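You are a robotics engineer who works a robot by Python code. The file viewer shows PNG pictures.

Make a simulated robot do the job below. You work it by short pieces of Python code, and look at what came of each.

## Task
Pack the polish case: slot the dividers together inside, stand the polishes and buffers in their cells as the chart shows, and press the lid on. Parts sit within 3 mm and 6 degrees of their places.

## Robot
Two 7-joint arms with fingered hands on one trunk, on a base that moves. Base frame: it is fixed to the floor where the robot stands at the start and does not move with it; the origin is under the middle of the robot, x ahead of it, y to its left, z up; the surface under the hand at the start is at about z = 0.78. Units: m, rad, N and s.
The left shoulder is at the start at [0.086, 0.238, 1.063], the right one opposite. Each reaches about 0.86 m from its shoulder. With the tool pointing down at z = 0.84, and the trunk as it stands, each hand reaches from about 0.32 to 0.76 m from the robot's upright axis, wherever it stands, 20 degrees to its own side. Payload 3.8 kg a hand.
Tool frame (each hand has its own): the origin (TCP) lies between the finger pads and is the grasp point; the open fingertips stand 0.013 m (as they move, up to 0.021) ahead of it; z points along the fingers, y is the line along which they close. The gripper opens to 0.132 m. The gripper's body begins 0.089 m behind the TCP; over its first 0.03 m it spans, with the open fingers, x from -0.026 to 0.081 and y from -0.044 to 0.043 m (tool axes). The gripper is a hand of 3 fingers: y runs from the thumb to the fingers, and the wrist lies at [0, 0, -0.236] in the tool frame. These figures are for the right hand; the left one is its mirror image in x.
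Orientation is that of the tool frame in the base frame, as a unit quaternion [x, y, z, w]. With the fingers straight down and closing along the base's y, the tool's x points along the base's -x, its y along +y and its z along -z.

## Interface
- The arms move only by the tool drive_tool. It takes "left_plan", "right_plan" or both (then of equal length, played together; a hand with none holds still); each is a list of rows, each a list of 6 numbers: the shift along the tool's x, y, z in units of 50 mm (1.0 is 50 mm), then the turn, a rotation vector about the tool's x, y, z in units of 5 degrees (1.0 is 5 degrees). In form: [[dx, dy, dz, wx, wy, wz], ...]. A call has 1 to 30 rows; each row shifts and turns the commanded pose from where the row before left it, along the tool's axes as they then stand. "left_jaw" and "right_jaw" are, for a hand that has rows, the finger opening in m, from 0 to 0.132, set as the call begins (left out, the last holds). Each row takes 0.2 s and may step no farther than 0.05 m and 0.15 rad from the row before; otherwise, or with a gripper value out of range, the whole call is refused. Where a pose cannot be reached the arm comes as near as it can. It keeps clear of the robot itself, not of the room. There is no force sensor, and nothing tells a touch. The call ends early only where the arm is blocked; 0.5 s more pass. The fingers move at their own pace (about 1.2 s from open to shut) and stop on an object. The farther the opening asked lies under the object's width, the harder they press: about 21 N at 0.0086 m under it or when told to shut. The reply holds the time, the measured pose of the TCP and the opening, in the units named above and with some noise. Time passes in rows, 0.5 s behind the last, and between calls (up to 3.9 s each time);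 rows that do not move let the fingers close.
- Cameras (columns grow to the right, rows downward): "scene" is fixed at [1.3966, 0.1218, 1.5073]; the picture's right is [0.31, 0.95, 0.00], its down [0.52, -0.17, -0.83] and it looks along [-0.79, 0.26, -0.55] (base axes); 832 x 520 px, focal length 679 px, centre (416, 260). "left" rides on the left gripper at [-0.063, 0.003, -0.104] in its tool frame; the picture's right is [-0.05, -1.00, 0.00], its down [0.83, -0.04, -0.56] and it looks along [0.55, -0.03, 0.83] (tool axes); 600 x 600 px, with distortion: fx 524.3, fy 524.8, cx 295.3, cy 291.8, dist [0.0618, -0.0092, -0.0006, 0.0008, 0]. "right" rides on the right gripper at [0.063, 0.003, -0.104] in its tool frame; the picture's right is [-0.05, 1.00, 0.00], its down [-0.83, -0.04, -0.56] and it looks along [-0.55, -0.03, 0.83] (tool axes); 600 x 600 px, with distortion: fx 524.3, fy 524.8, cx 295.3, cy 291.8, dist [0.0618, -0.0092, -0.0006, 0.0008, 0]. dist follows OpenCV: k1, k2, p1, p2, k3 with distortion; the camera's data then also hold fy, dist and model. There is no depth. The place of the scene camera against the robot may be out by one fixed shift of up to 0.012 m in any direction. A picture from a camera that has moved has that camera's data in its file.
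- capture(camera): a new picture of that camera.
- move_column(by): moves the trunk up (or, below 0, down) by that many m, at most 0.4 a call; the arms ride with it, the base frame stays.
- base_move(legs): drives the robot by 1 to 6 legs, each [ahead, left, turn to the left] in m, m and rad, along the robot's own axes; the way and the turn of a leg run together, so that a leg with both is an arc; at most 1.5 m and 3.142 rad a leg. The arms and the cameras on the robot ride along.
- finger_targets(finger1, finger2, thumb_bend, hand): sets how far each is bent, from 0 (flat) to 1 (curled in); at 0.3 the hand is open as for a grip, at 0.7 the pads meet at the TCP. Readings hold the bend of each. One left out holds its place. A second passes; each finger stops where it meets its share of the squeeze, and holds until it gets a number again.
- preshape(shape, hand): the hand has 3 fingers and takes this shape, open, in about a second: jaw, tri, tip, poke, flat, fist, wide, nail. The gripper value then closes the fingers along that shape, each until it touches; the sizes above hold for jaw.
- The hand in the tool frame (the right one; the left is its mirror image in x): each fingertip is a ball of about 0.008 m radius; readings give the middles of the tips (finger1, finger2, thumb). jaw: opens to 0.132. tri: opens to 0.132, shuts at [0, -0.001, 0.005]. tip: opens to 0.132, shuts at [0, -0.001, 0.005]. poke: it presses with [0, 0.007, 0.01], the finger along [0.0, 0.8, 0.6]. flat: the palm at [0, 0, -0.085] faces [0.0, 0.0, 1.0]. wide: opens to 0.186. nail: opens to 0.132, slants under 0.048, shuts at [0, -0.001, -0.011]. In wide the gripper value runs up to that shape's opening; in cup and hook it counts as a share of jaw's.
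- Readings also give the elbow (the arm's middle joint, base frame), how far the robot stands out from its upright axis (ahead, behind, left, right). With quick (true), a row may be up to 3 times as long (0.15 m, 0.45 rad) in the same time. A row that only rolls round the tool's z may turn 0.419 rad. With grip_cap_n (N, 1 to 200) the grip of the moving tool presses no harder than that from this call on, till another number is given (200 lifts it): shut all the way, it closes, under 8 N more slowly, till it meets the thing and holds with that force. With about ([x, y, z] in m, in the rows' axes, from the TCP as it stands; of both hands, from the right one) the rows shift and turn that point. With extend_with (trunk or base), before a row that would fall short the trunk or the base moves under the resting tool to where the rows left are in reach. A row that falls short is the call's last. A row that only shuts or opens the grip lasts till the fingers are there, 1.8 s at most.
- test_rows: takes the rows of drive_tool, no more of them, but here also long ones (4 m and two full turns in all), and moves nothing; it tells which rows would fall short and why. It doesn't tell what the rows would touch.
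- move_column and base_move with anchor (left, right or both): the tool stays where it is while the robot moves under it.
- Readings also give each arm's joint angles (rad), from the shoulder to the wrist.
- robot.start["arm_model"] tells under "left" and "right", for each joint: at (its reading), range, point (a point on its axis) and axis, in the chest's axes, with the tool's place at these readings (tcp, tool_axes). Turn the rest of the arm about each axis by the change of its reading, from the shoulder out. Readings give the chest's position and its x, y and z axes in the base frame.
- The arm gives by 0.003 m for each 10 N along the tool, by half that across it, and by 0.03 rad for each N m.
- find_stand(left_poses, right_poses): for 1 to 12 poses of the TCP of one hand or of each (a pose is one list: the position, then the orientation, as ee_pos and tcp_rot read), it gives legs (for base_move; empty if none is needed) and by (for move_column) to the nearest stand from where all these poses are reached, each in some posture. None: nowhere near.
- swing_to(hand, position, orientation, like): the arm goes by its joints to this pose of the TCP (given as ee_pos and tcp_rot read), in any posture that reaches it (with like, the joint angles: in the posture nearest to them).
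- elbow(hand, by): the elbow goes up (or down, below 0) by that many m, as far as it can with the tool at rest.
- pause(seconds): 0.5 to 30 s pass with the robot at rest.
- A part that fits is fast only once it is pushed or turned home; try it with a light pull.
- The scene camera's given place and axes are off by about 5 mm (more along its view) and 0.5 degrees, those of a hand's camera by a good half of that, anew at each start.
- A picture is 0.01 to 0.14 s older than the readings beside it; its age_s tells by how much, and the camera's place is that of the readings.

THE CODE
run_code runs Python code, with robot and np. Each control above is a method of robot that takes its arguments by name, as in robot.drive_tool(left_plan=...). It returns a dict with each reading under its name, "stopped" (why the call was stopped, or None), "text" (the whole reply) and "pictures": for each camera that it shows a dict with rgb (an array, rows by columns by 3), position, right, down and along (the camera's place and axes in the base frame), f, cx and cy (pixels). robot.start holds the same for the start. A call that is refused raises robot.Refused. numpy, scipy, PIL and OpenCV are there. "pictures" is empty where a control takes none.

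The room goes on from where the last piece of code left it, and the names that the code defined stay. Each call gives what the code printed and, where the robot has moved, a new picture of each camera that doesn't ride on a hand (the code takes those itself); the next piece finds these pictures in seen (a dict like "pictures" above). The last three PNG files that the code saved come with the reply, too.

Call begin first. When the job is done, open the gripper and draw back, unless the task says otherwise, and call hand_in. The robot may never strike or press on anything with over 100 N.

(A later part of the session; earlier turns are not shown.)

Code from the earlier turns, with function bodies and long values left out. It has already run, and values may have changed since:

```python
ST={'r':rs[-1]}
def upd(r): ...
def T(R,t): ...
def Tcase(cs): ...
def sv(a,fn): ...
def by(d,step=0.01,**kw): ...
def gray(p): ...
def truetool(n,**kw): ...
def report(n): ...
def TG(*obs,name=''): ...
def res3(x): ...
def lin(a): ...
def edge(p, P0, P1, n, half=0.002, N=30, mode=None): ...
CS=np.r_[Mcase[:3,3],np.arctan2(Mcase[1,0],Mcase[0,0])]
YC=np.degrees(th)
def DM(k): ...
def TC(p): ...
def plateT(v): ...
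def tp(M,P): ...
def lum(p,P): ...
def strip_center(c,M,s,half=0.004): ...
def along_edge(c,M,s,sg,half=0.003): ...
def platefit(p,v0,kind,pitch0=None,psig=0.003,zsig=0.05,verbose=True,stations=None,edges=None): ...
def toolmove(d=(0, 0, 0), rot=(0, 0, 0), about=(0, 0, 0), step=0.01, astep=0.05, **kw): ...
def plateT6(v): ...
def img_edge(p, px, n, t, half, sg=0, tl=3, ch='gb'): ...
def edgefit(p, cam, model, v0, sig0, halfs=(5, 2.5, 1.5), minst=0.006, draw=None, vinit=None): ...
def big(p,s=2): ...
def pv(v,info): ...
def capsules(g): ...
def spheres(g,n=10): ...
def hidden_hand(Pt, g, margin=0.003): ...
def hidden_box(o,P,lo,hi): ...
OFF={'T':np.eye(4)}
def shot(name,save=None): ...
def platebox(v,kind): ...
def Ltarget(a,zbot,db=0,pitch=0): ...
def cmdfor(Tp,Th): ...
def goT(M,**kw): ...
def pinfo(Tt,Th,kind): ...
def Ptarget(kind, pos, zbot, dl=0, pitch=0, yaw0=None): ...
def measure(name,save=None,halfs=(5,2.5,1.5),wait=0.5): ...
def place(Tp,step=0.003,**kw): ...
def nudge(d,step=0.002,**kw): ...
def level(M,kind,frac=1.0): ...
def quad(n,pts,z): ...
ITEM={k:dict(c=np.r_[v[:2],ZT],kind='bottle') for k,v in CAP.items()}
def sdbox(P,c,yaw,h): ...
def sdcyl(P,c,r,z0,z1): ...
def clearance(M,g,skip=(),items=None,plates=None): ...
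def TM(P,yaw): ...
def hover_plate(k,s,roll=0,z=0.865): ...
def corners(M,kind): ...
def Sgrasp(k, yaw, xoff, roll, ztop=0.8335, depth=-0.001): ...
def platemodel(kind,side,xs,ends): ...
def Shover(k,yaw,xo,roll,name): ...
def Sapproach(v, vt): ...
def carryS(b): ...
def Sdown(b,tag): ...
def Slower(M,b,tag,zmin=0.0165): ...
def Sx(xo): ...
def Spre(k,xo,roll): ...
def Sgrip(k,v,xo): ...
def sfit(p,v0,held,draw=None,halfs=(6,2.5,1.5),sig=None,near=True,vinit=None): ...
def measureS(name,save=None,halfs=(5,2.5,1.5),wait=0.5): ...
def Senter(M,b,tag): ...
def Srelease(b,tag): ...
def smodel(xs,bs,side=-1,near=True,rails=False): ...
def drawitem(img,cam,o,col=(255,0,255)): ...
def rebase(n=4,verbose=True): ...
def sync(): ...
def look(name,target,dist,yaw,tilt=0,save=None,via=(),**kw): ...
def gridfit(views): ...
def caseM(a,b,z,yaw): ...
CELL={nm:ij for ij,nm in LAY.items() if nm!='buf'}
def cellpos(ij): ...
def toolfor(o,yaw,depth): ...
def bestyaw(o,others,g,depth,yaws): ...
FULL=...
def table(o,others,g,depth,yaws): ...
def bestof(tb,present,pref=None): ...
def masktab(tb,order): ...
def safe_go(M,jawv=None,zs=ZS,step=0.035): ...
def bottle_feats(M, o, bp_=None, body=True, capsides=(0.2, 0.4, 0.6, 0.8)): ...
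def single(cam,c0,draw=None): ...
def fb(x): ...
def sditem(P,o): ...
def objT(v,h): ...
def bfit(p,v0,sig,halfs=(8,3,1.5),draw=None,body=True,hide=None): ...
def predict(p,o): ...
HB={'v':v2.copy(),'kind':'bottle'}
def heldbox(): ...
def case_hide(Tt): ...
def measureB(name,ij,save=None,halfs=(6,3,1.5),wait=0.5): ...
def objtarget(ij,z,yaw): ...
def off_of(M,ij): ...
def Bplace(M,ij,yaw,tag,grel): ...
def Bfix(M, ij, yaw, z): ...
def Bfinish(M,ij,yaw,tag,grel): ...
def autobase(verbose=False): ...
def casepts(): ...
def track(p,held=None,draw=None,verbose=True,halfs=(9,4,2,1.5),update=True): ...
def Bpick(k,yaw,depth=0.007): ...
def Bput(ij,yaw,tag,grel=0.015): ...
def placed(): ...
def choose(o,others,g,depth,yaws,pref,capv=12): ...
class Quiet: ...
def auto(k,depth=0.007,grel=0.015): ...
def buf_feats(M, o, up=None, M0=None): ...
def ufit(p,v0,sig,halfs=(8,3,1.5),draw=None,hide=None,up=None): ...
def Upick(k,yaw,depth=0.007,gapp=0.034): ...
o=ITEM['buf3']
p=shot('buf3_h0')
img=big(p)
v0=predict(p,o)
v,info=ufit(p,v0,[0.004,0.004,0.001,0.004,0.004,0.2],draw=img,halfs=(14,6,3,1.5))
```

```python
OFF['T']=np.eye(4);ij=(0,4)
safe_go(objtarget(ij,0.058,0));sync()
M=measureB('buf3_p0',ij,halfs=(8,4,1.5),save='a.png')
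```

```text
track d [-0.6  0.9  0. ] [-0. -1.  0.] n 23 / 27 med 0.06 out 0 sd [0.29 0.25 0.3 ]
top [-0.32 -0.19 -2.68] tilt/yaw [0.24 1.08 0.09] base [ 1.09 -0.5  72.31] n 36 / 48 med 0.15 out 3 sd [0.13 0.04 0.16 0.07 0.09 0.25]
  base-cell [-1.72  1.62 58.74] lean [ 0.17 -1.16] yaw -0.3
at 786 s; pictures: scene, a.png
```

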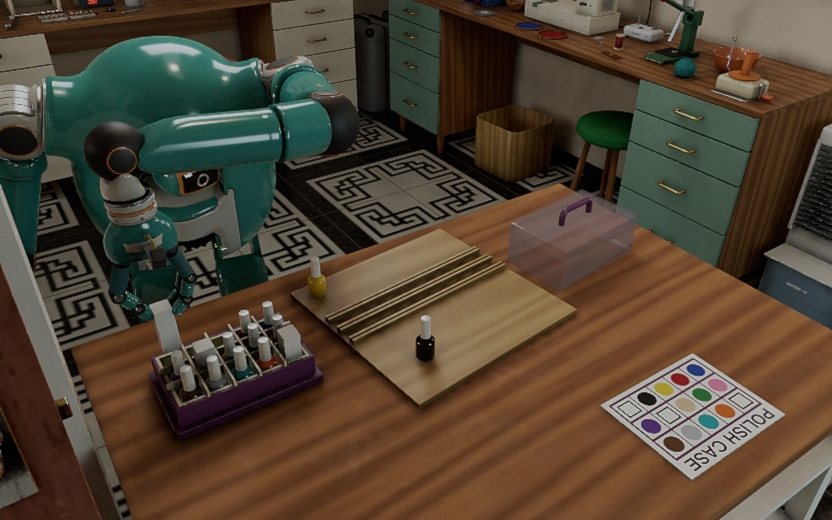

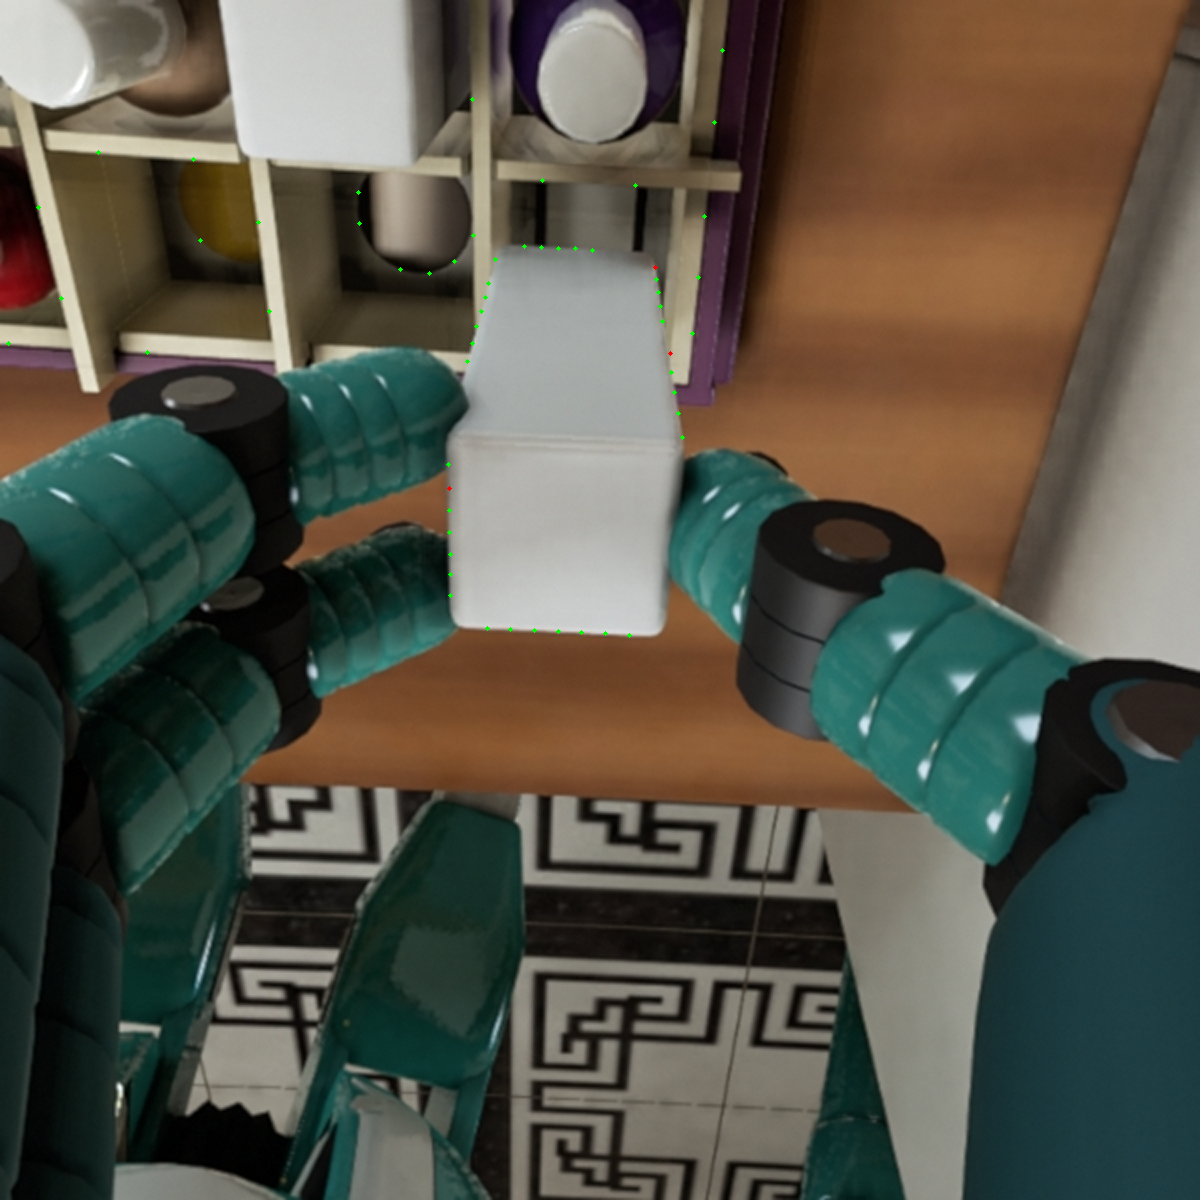

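```python
goT(objtarget(ij,0.049,0),step=0.005,astep=0.02,test=False);M=measureB('buf3_p1',ij)
Bfinish(M,ij,0,'buf3_q',0.030)
```

```text
track d [-0.5  0.6 -0.3] [-4.  2.  7.] n 17 / 23 med 0.11 out 0 sd [0.28 0.24 0.34]
top [-0.09 -0.18 -2.38] tilt/yaw [0.18 0.94 0.29] base [ 1.14 -0.42 72.6 ] n 36 / 48 med 0.12 out 0 sd [0.13 0.03 0.15 0.07 0.09 0.22]
  base-cell [ 0.31  0.95 48.98] lean [-0.04 -0.29] yaw -0.6
track d [-0.7 -0.1  0.5] [-1. -0.  0.] n 15 / 19 med 0.05 out 0 sd [0.25 0.22 0.35]
top [-0.1  -0.2  -2.41] tilt/yaw [0.19 0.88 0.31] base [ 1.05 -0.45 72.58] n 37 / 48 med 0.17 out 4 sd [0.13 0.03 0.16 0.08 0.09 0.22]
  base-cell [ 0.86  0.13 35.51] lean [-0.13 -0.33] yaw -0.6
track d [-0.1 -0.7 -0. ] [-0. -0. -1.] n 11 / 12 med 0.07 out 0 sd [0.47 0.19 0.3 ]
top [-0.04 -0.13 -2.43] tilt/yaw [0.46 0.45 0.11] base [ 0.54 -0.73 72.57] n 28 / 36 med 0.16 out 3 sd [0.17 0.04 0.17 0.1  0.36 0.25]
  base-cell [ 0.78 -0.93 18.02] lean [-0.58 -0.09] yaw -0.4
track d [0.7 0.4 0.1] [-1.  0.  1.] n 7 / 9 med 0.05 out 0 sd [0.58 0.19 0.31]
top [-0.01 -0.08 -2.36] tilt/yaw [ 0.44  0.57 -0.03] base [ 0.73 -0.66 72.63] n 25 / 34 med 0.15 out 1 sd [0.19 0.04 0.19 0.11 0.38 0.29]
  base-cell [-0.73  0.4   2.85] lean [-0.43 -0.15] yaw -0.3
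track d [-0.2 -0.2 -0. ] [ 0. -0. -1.] n 7 / 9 med 0.05 out 0 sd [0.57 0.18 0.34]
top [ 0.23 -0.22 -2.32] tilt/yaw [-0.02 -0.35  0.74] base [-0.24 -0.19 72.68] n 23 / 31 med 0.10 out 2 sd [0.19 0.04 0.18 0.16 0.55 0.28]
  base-cell [ 0.94  0.32 -1.21] lean [-1.36 -0.59] yaw -1.0
track d [-0.   0.   0.2] [ 0.  0. -0.] n 8 / 9 med 0.06 out 0 sd [0.57 0.17 0.29]
top [-0.26  0.06 -2.5 ] tilt/yaw [ 0.31 -0.58  0.75] base [-1.02 -0.35 72.49] n 27 / 33 med 0.16 out 1 sd [0.18 0.03 0.17 0.15 0.55 0.23]
  RELEASED top-cell [-0.33 -0.15 73.76] lean [-1.58 -0.25] yaw -1.0
at 796 s; pictures: scene, b.png, c.png
```

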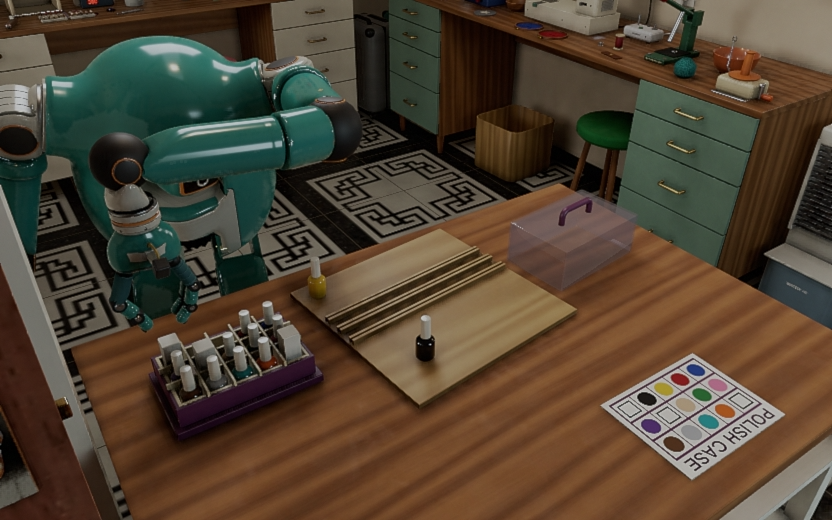

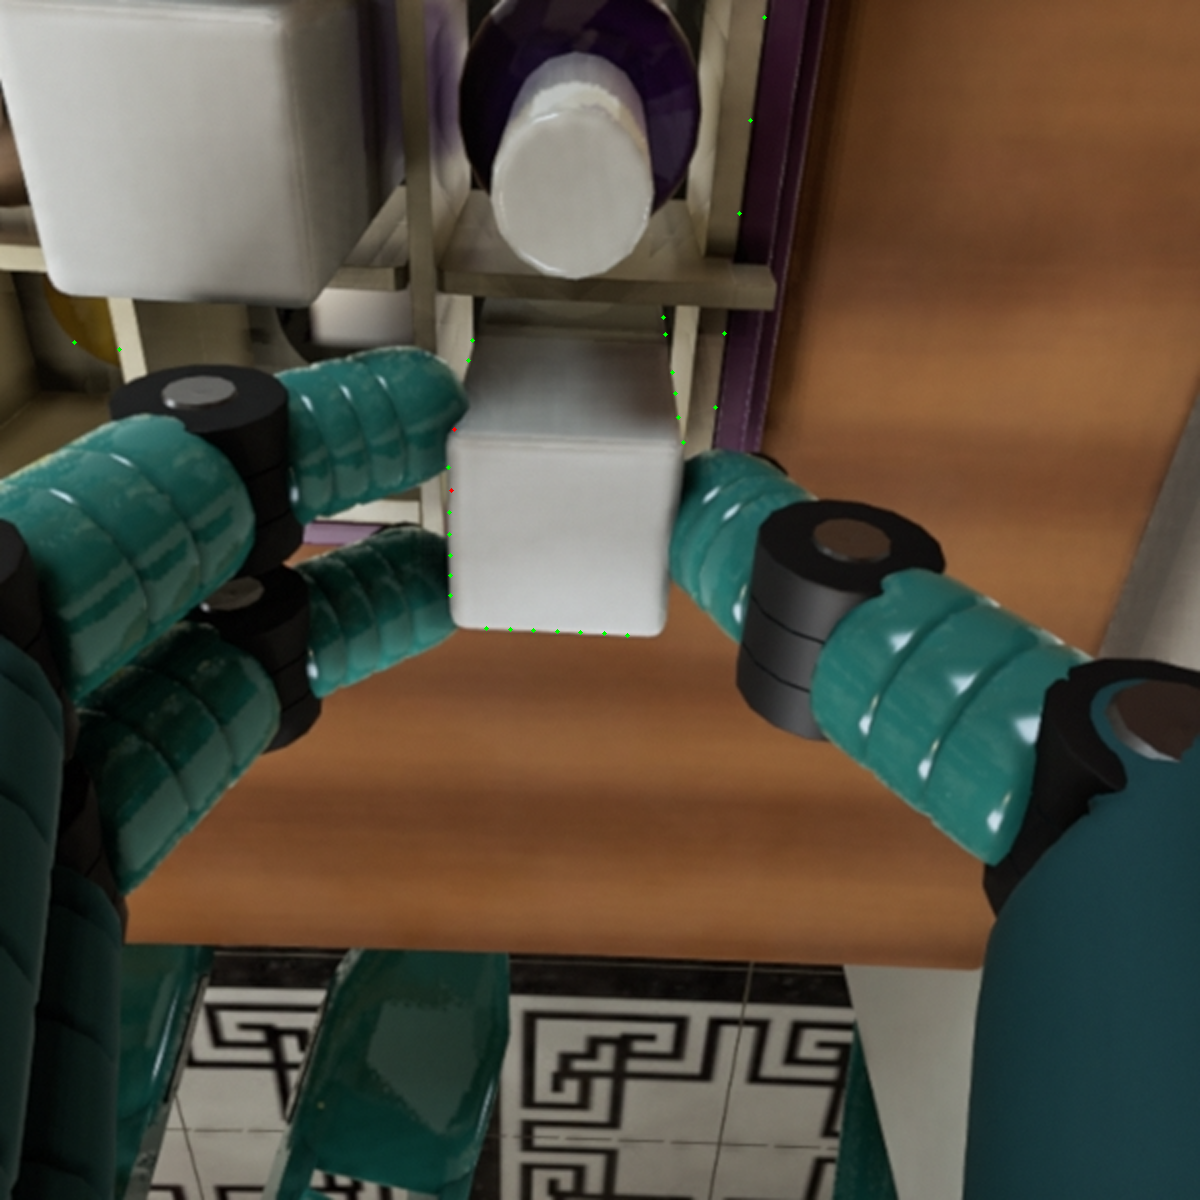

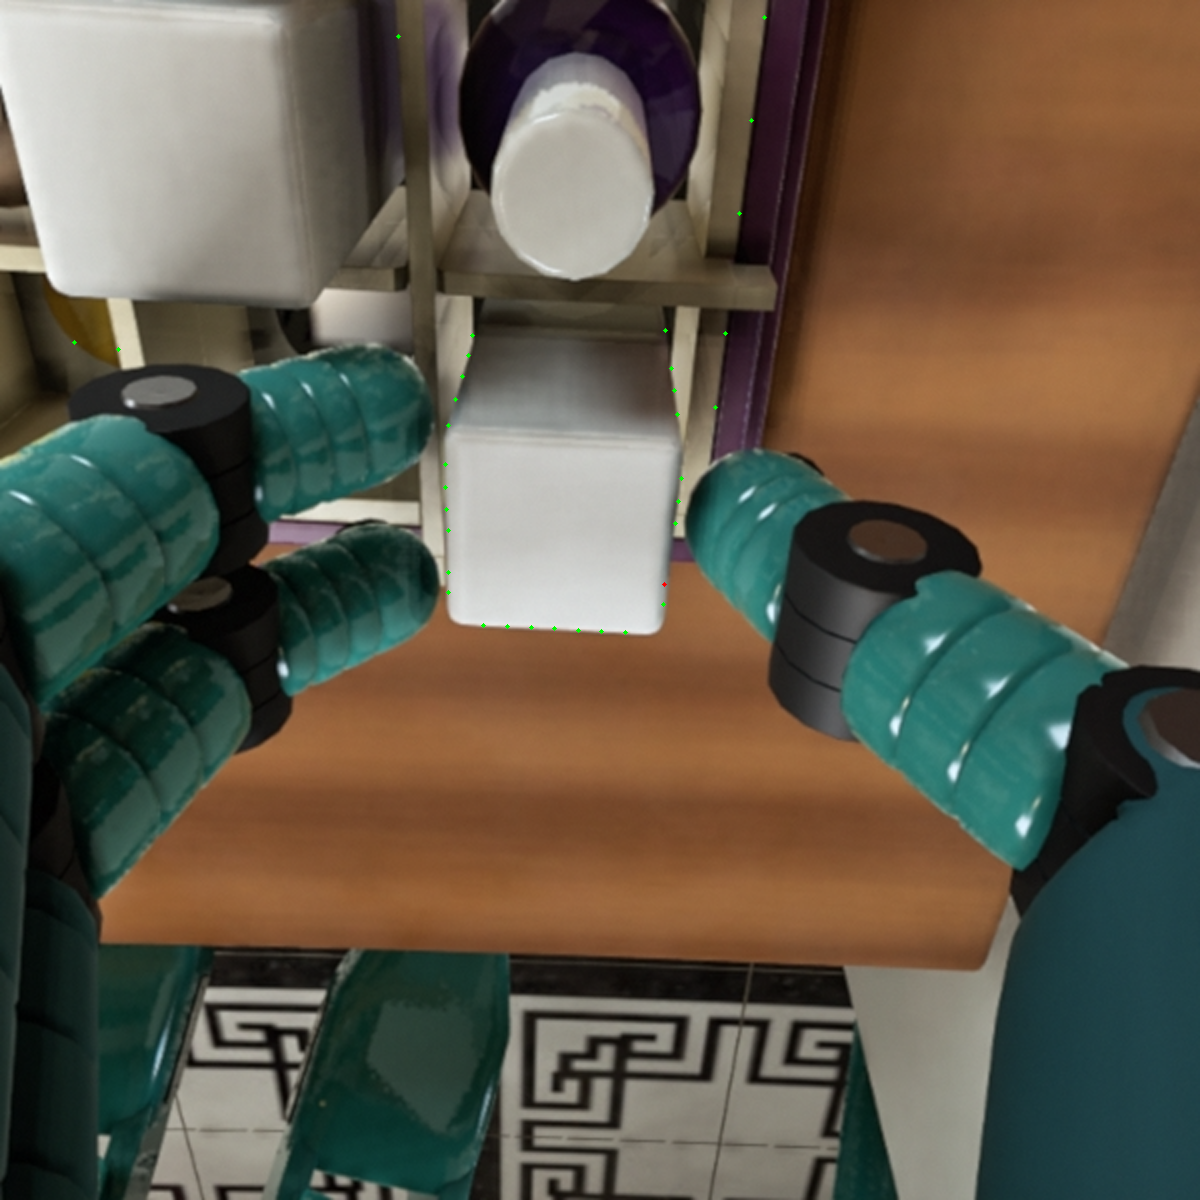

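```python
with Quiet(): Bpick('black',60,0.0055)
print(HB)
ij=CELL['black']
OFF['T']=np.eye(4)
for y in (40,42,44,45,46,48,50):
    for g_ in (0.006,0.013): print(y,g_,clearance(objtarget(ij,0,y),g_,items=placed(),plates={})[:3])
```

```text
clear [(np.float64(205.7), 'yellow')]
gap 0.0058
{'v': array([ 0.0004,  0.0025, -0.0007,  0.0234, -0.0102,  0.    ]), 'kind': 'bottle'}
40 0.006 [(np.float64(3.1), 'buf04'), (np.float64(5.0), 'buf13'), (np.float64(13.8), 'purple')]
40 0.013 [(np.float64(1.4), 'buf04'), (np.float64(3.8), 'buf13'), (np.float64(12.0), 'purple')]
42 0.006 [(np.float64(3.6), 'buf04'), (np.float64(4.5), 'buf13'), (np.float64(13.7), 'purple')]
42 0.013 [(np.float64(1.9), 'buf04'), (np.float64(3.1), 'buf13'), (np.float64(11.9), 'purple')]
44 0.006 [(np.float64(3.9), 'buf13'), (np.float64(4.1), 'buf04'), (np.float64(13.7), 'purple')]
44 0.013 [(np.float64(2.5), 'buf04'), (np.float64(2.5), 'buf13'), (np.float64(11.9), 'purple')]
45 0.006 [(np.float64(3.7), 'buf13'), (np.float64(4.3), 'buf04'), (np.float64(13.7), 'purple')]
45 0.013 [(np.float64(2.2), 'buf13'), (np.float64(2.9), 'buf04'), (np.float64(11.9), 'purple')]
46 0.006 [(np.float64(3.5), 'buf13'), (np.float64(4.6), 'buf04'), (np.float64(13.7), 'purple')]
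46 0.013 [(np.float64(1.9), 'buf13'), (np.float64(3.2), 'buf04'), (np.float64(11.9), 'purple')]
48 0.006 [(np.float64(3.0), 'buf13'), (np.float64(5.1), 'buf04'), (np.float64(13.8), 'purple')]
48 0.013 [(np.float64(1.3), 'buf13'), (np.float64(3.8), 'buf04'), (np.float64(12.0), 'purple')]
50 0.006 [(np.float64(2.6), 'buf13'), (np.float64(5.7), 'buf04'), (np.float64(14.0), 'purple')]
50 0.013 [(np.float64(0.8), 'buf13'), (np.float64(4.5), 'buf04'), (np.float64(12.2), 'purple')]
at 806 s; pictures: scene, a.png
```

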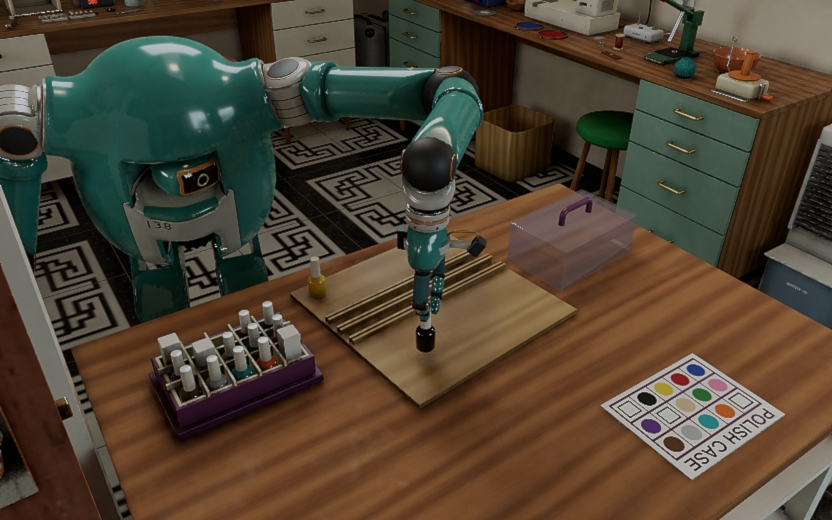

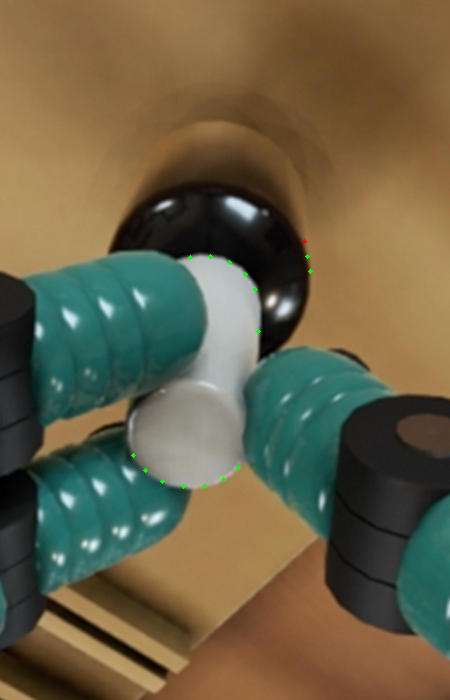

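```python
Bput(CELL['black'],44.5,'black',0.013)
```

```text
track d [-1.2 -0.6  0.1] [ 2.  1. -1.] n 20 / 29 med 0.09 out 1 sd [0.29 0.31 0.17]
top [ 0.45  2.4  -0.6 ] tilt [ 1.52 -0.29] base [ 0.06  0.36 76.08] n 19 / 21 med 0.27 out 2 sd [0.22 0.08 0.28 0.12 0.24]
  base-cell [ 0.58 -0.37 58.19] lean [0.02 0.37] yaw 44.3
track d [ 0.5 -0.7 -0.4] [ 3.  4. -4.] n 18 / 29 med 0.08 out 1 sd [0.26 0.29 0.17]
top [ 0.45  2.45 -0.55] tilt [ 1.55 -0.29] base [ 0.06  0.38 76.12] n 21 / 21 med 0.33 out 5 sd [0.22 0.08 0.28 0.12 0.24]
  base-cell [ 0.06 -1.26 49.32] lean [0.03 0.29] yaw 44.8
track d [-0.4  0.5 -0.5] [ 1. -0. -0.] n 20 / 28 med 0.05 out 0 sd [0.22 0.23 0.18]
top [ 0.4   2.37 -0.48] tilt [1.52 0.26] base [ 0.75  0.34 76.19] n 20 / 21 med 0.17 out 3 sd [0.22 0.07 0.28 0.12 0.24]
  base-cell [-0.37 -0.27 36.43] lean [0.37 0.69] yaw 44.8
track d [0.3 0.2 0.6] [-0.  1.  1.] n 21 / 28 med 0.07 out 0 sd [0.17 0.17 0.15]
top [ 0.41  2.47 -0.45] tilt [1.76 0.36] base [ 0.89  0.12 76.21] n 16 / 19 med 0.25 out 2 sd [0.22 0.09 0.28 0.16 0.25]
  base-cell [-0.72 -0.74 17.37] lean [0.32 0.94] yaw 44.7
track d [ 0.1  0.2 -0.2] [-0.  1. -0.] n 19 / 24 med 0.09 out 0 sd [0.13 0.14 0.14]
top [ 0.36  2.47 -0.43] tilt [1.59 0.41] base [ 0.92  0.34 76.24] n 14 / 15 med 0.19 out 1 sd [0.22 0.08 0.29 0.18 0.25]
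  base-cell [-0.55 -0.09  3.18] lean [0.5  0.87] yaw 44.8
track d [-0.1 -0.1 -0.5] [-0. -0.  1.] n 19 / 24 med 0.09 out 0 sd [0.12 0.13 0.13]
top [ 0.57  2.35 -0.5 ] tilt [1.34 0.05] base [ 0.64  0.56 76.18] n 12 / 13 med 0.10 out 0 sd [0.22 0.08 0.29 0.24 0.25]
  base-cell [-0.38  0.23 -0.66] lean [0.44 0.42] yaw 44.7
track d [-0.2  0.1  0.6] [ 0. -1. -1.] n 19 / 24 med 0.09 out 0 sd [0.12 0.13 0.13]
top [ 1.65  1.7  -0.83] tilt [ 1.08 -0.66] base [ 0.77  0.25 75.86] n 14 / 16 med 0.15 out 1 sd [0.35 0.08 0.45 0.22 0.33]
  RELEASED top-cell [-0.03 -0.28 75.77] lean [ 0.08 -0.27] yaw 44.8
at 820 s; pictures: scene, b.png, c.png
```

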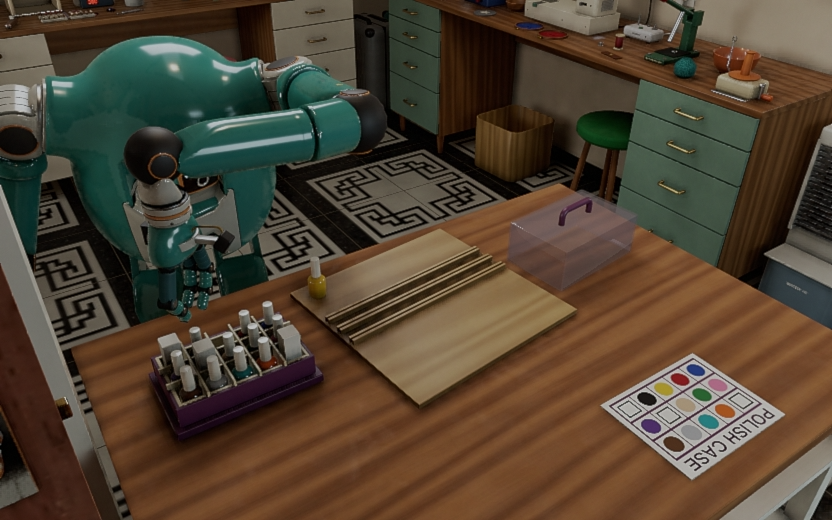

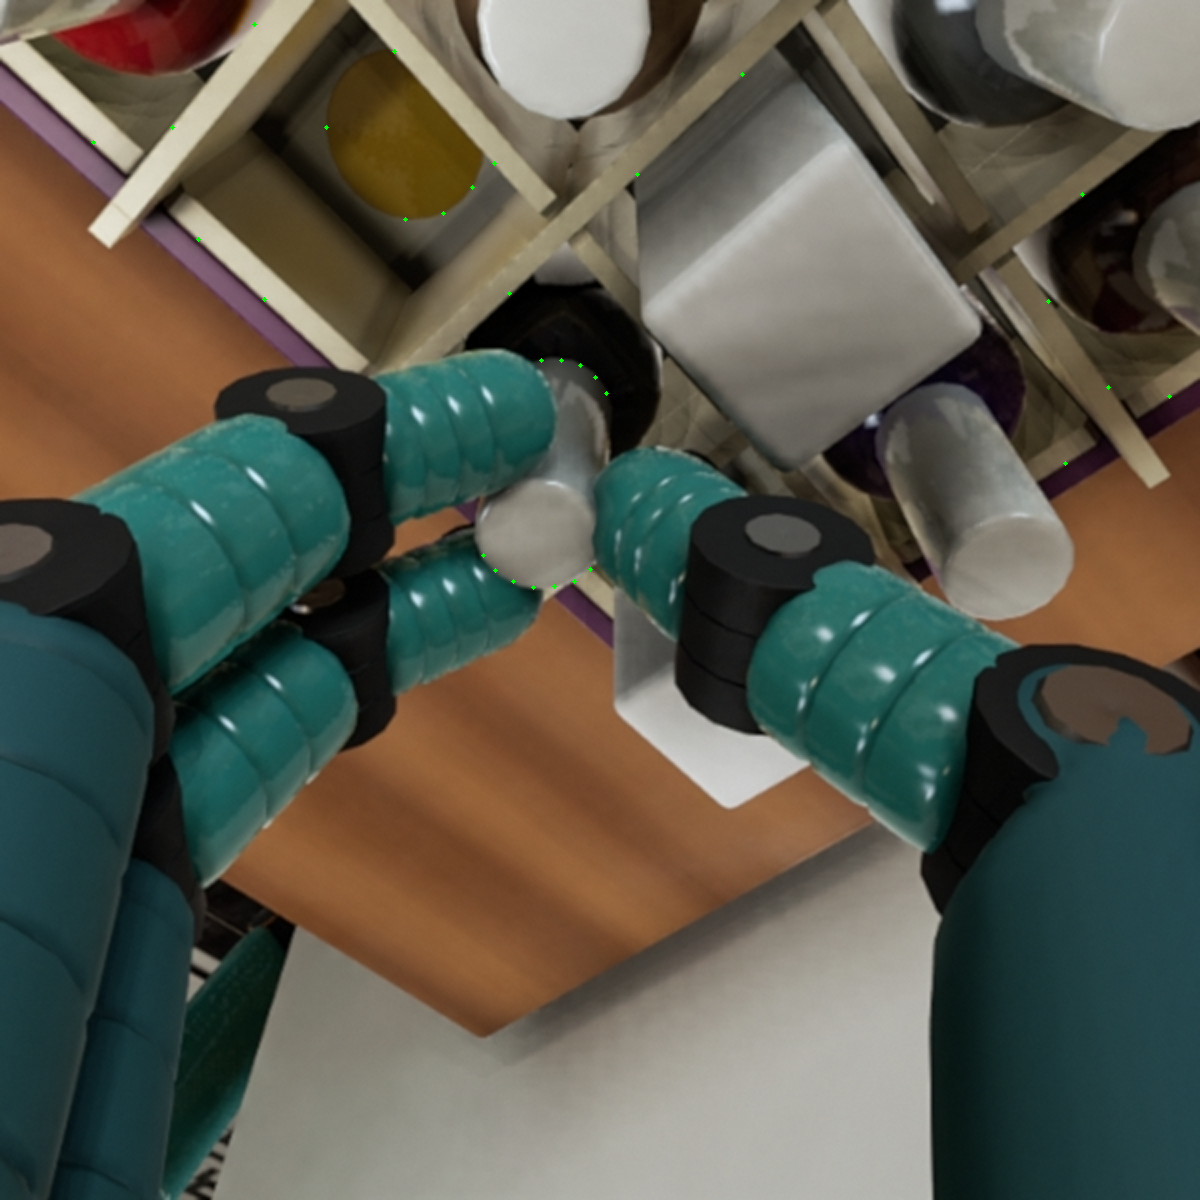

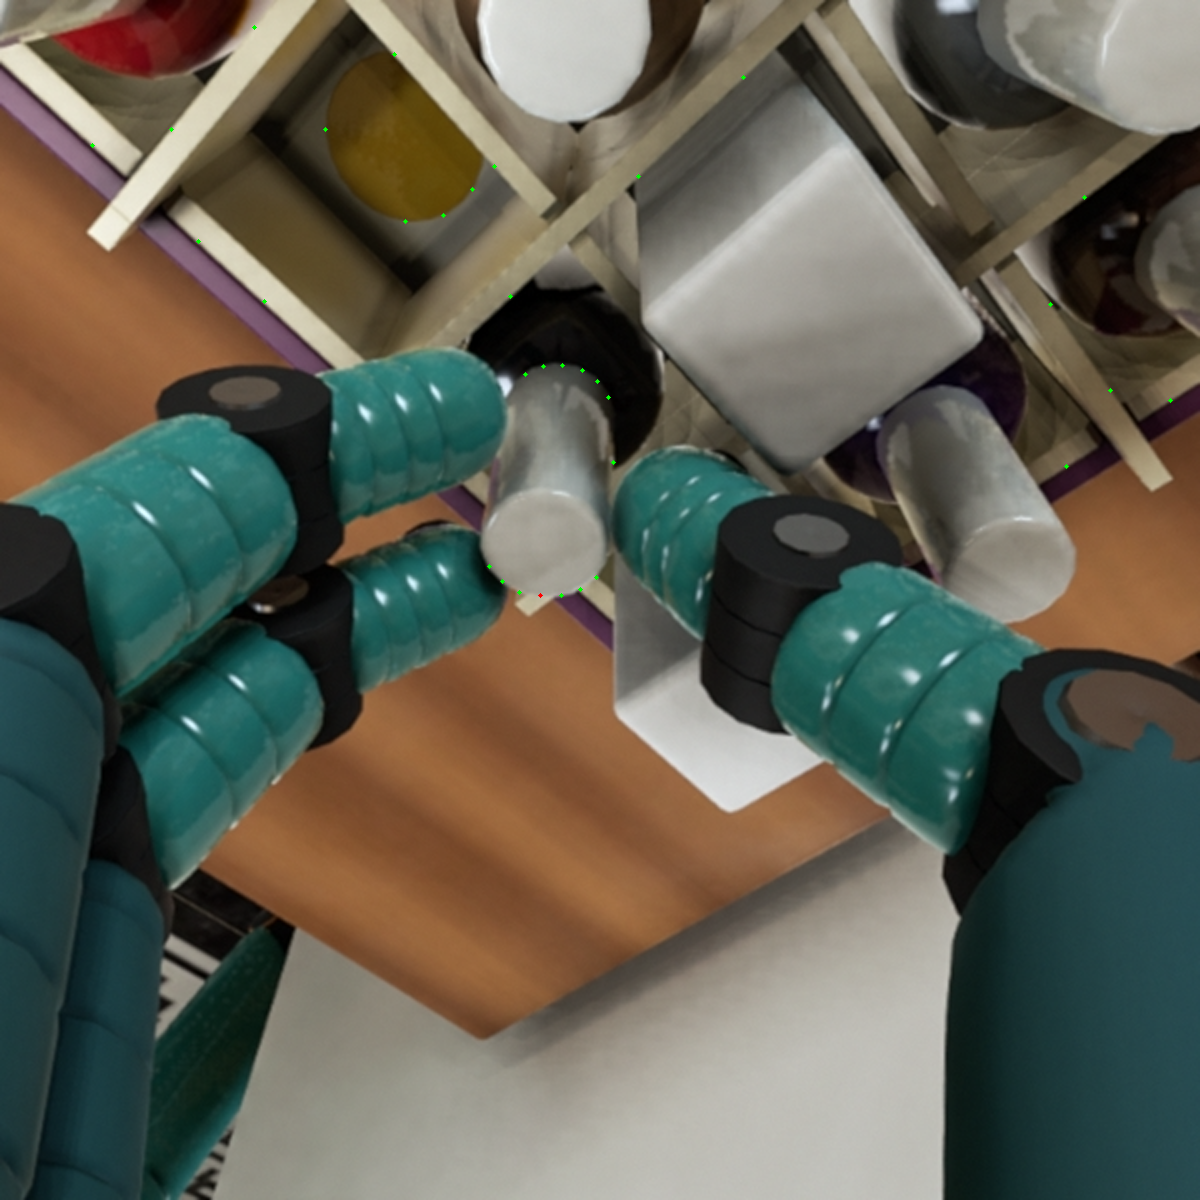

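```python
print([(round(y-YC),a,b) for a,y,b in bestyaw(FULL['yellow'],placed(),0.014,0.0062,YC+np.arange(50,131,5))])
with Quiet():
    Bpick('yellow',95,0.0062);Bput(CELL['yellow'],120,'yellow',0.014)
```

```text
[(50, 1.9, 'red'), (55, 3.4, 'red'), (60, 5.0, 'beige'), (65, 3.2, 'beige'), (70, 1.5, 'beige'), (75, 0.1, 'beige'), (80, -0.9, 'beige'), (85, -1.6, 'beige'), (90, -1.8, 'beige'), (95, -1.6, 'beige'), (100, -0.9, 'beige'), (105, 0.1, 'beige'), (110, 1.5, 'beige'), (115, 3.2, 'beige'), (120, 5.0, 'beige'), (125, 3.4, 'black'), (130, 1.9, 'black')]
clear []
gap 0.0042
  base-cell [ 0.8  -0.83 57.64] lean [-0.1 -0.2] yaw 29.9
  base-cell [ 0.37  0.75 49.6 ] lean [-0.26  0.16] yaw 29.9
  base-cell [-0.45  0.54 36.68] lean [-0.24  0.2 ] yaw 29.9
  base-cell [ 0.09  0.   17.99] lean [-0.2   0.32] yaw 29.8
  base-cell [-0.35 -0.43  2.84] lean [-0.19  0.34] yaw 29.9
  base-cell [-0.23 -0.55 -0.18] lean [-0.11  0.39] yaw 29.9
  RELEASED top-cell [ 0.19 -0.48 76.22] lean [ 0.36 -0.16] yaw 29.9
at 842 s; pictures: scene, a.png, b.png, c.png
```

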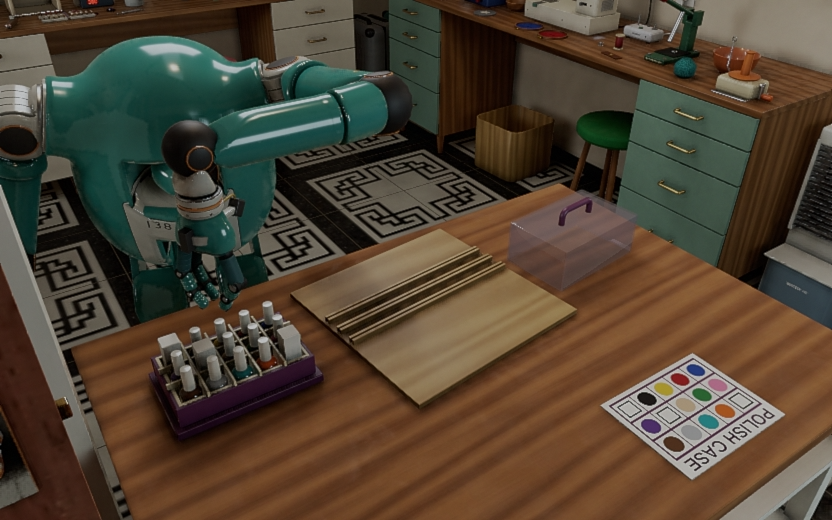

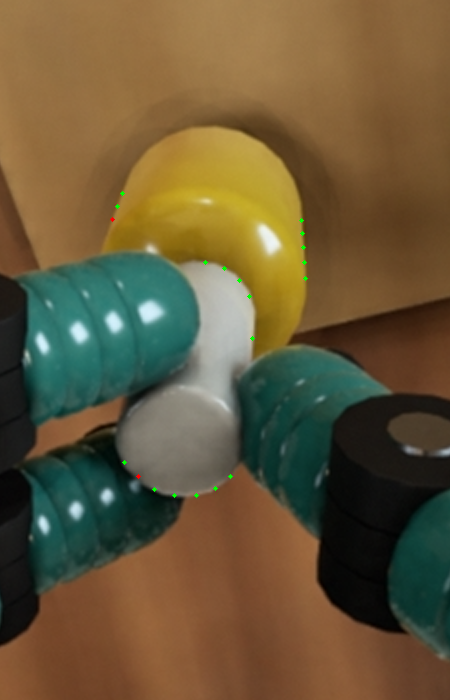

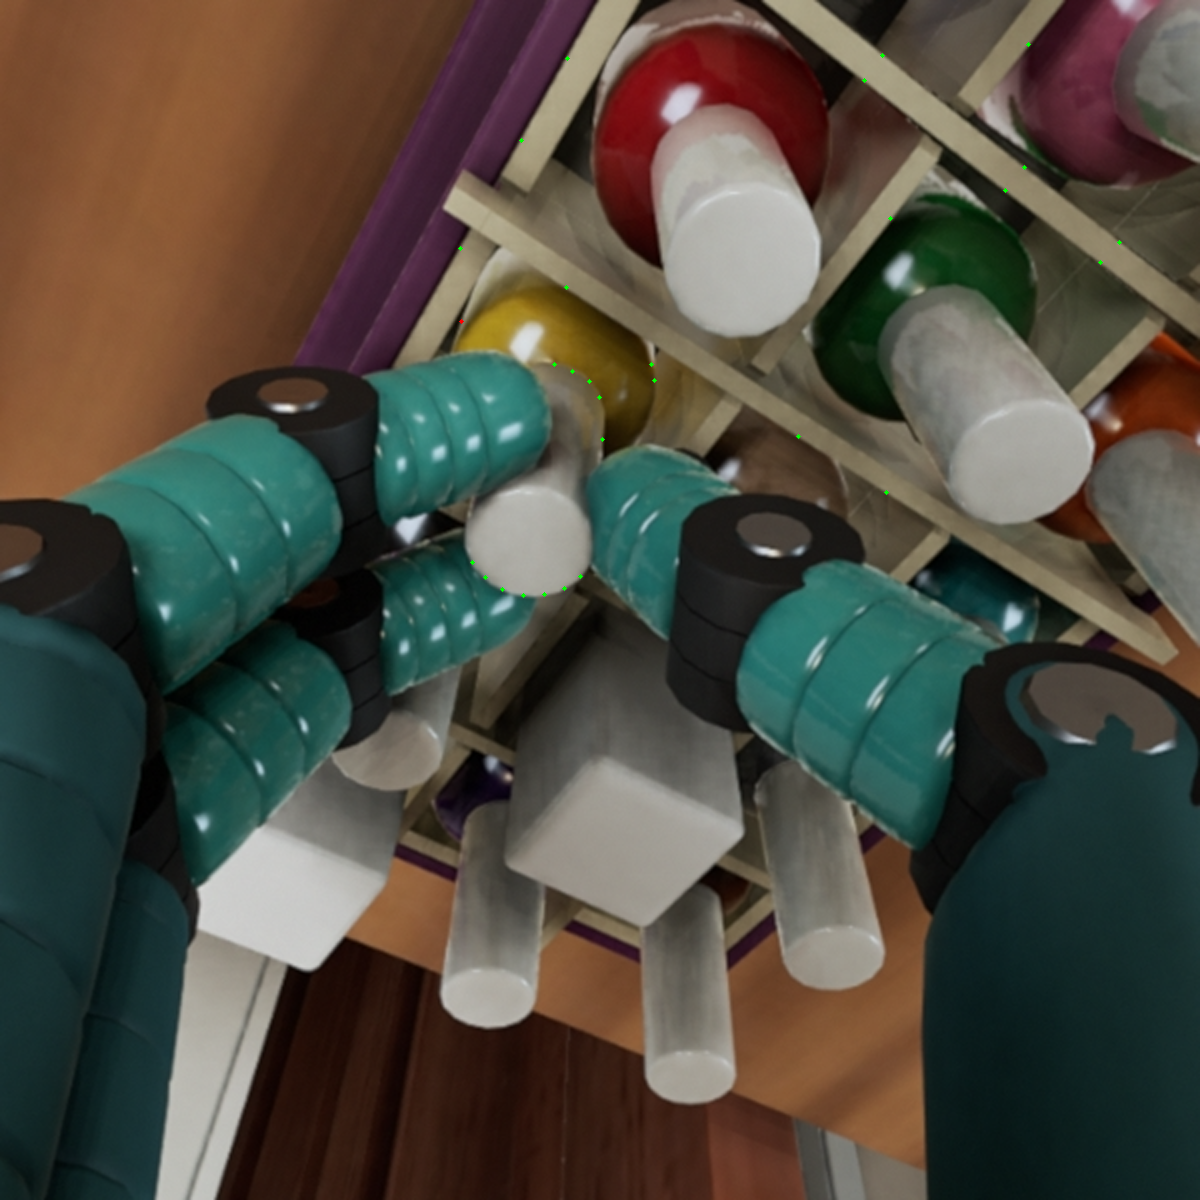

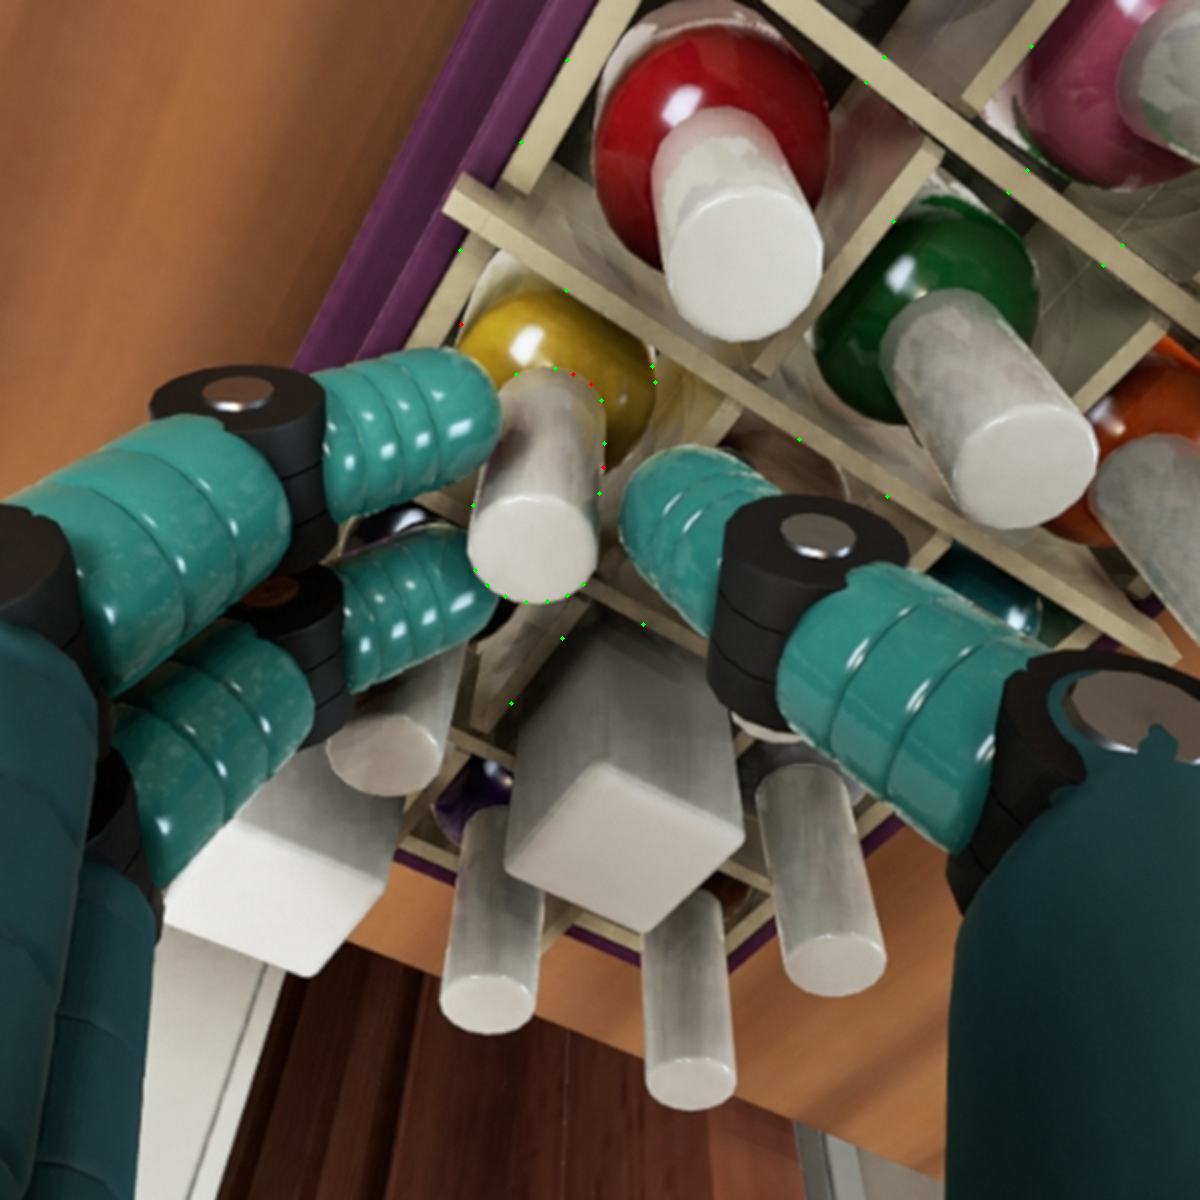

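```python
autobase();by([0,0,0.04],jaw=0.132)
C0=tp(Tcase(CS),[0,0,0.04])
VW={}
for n,yaw,tilt,dist in (('f1',YC+165,0,0.27),('f2',YC+90,-8,0.28),('f3',YC+45,-10,0.28),('f4',YC,-25,0.28)):
    p=look(n,C0,dist,yaw,tilt);img=big(p);VW[n]=track(p,draw=img)
    for k,o in FULL.items(): 
        cam=dict(TC(p));Mi=Tcase(CS)@VW[n]
        cam['position']=tp(Mi,cam['position'])
        for a in ('right','down','along'): cam[a]=Mi[:3,:3]@np.array(cam[a])
        drawitem(img,cam,o)
    p['camc']=cam
    if n!='f3': sv(img,n+'.png')
```

```text
track d [ 1.   0.2 -0.4] [-0.  1.  1.] n 41 / 42 med 0.06 out 0 sd [0.4  0.43 0.34]
track d [-0.4 -1.4 -0.1] [ 2.  1. -1.] n 50 / 53 med 0.07 out 2 sd [0.33 0.46 0.29]
track d [-0.9  0.8  0.1] [ 1. -3.  1.] n 51 / 53 med 0.06 out 0 sd [0.34 0.3  0.33]
track d [-0.4 -0.   0.8] [-1. -1. -1.] n 56 / 62 med 0.11 out 1 sd [0.38 0.41 0.35]
at 854 s; pictures: scene, f1.png, f2.png, f4.png
```

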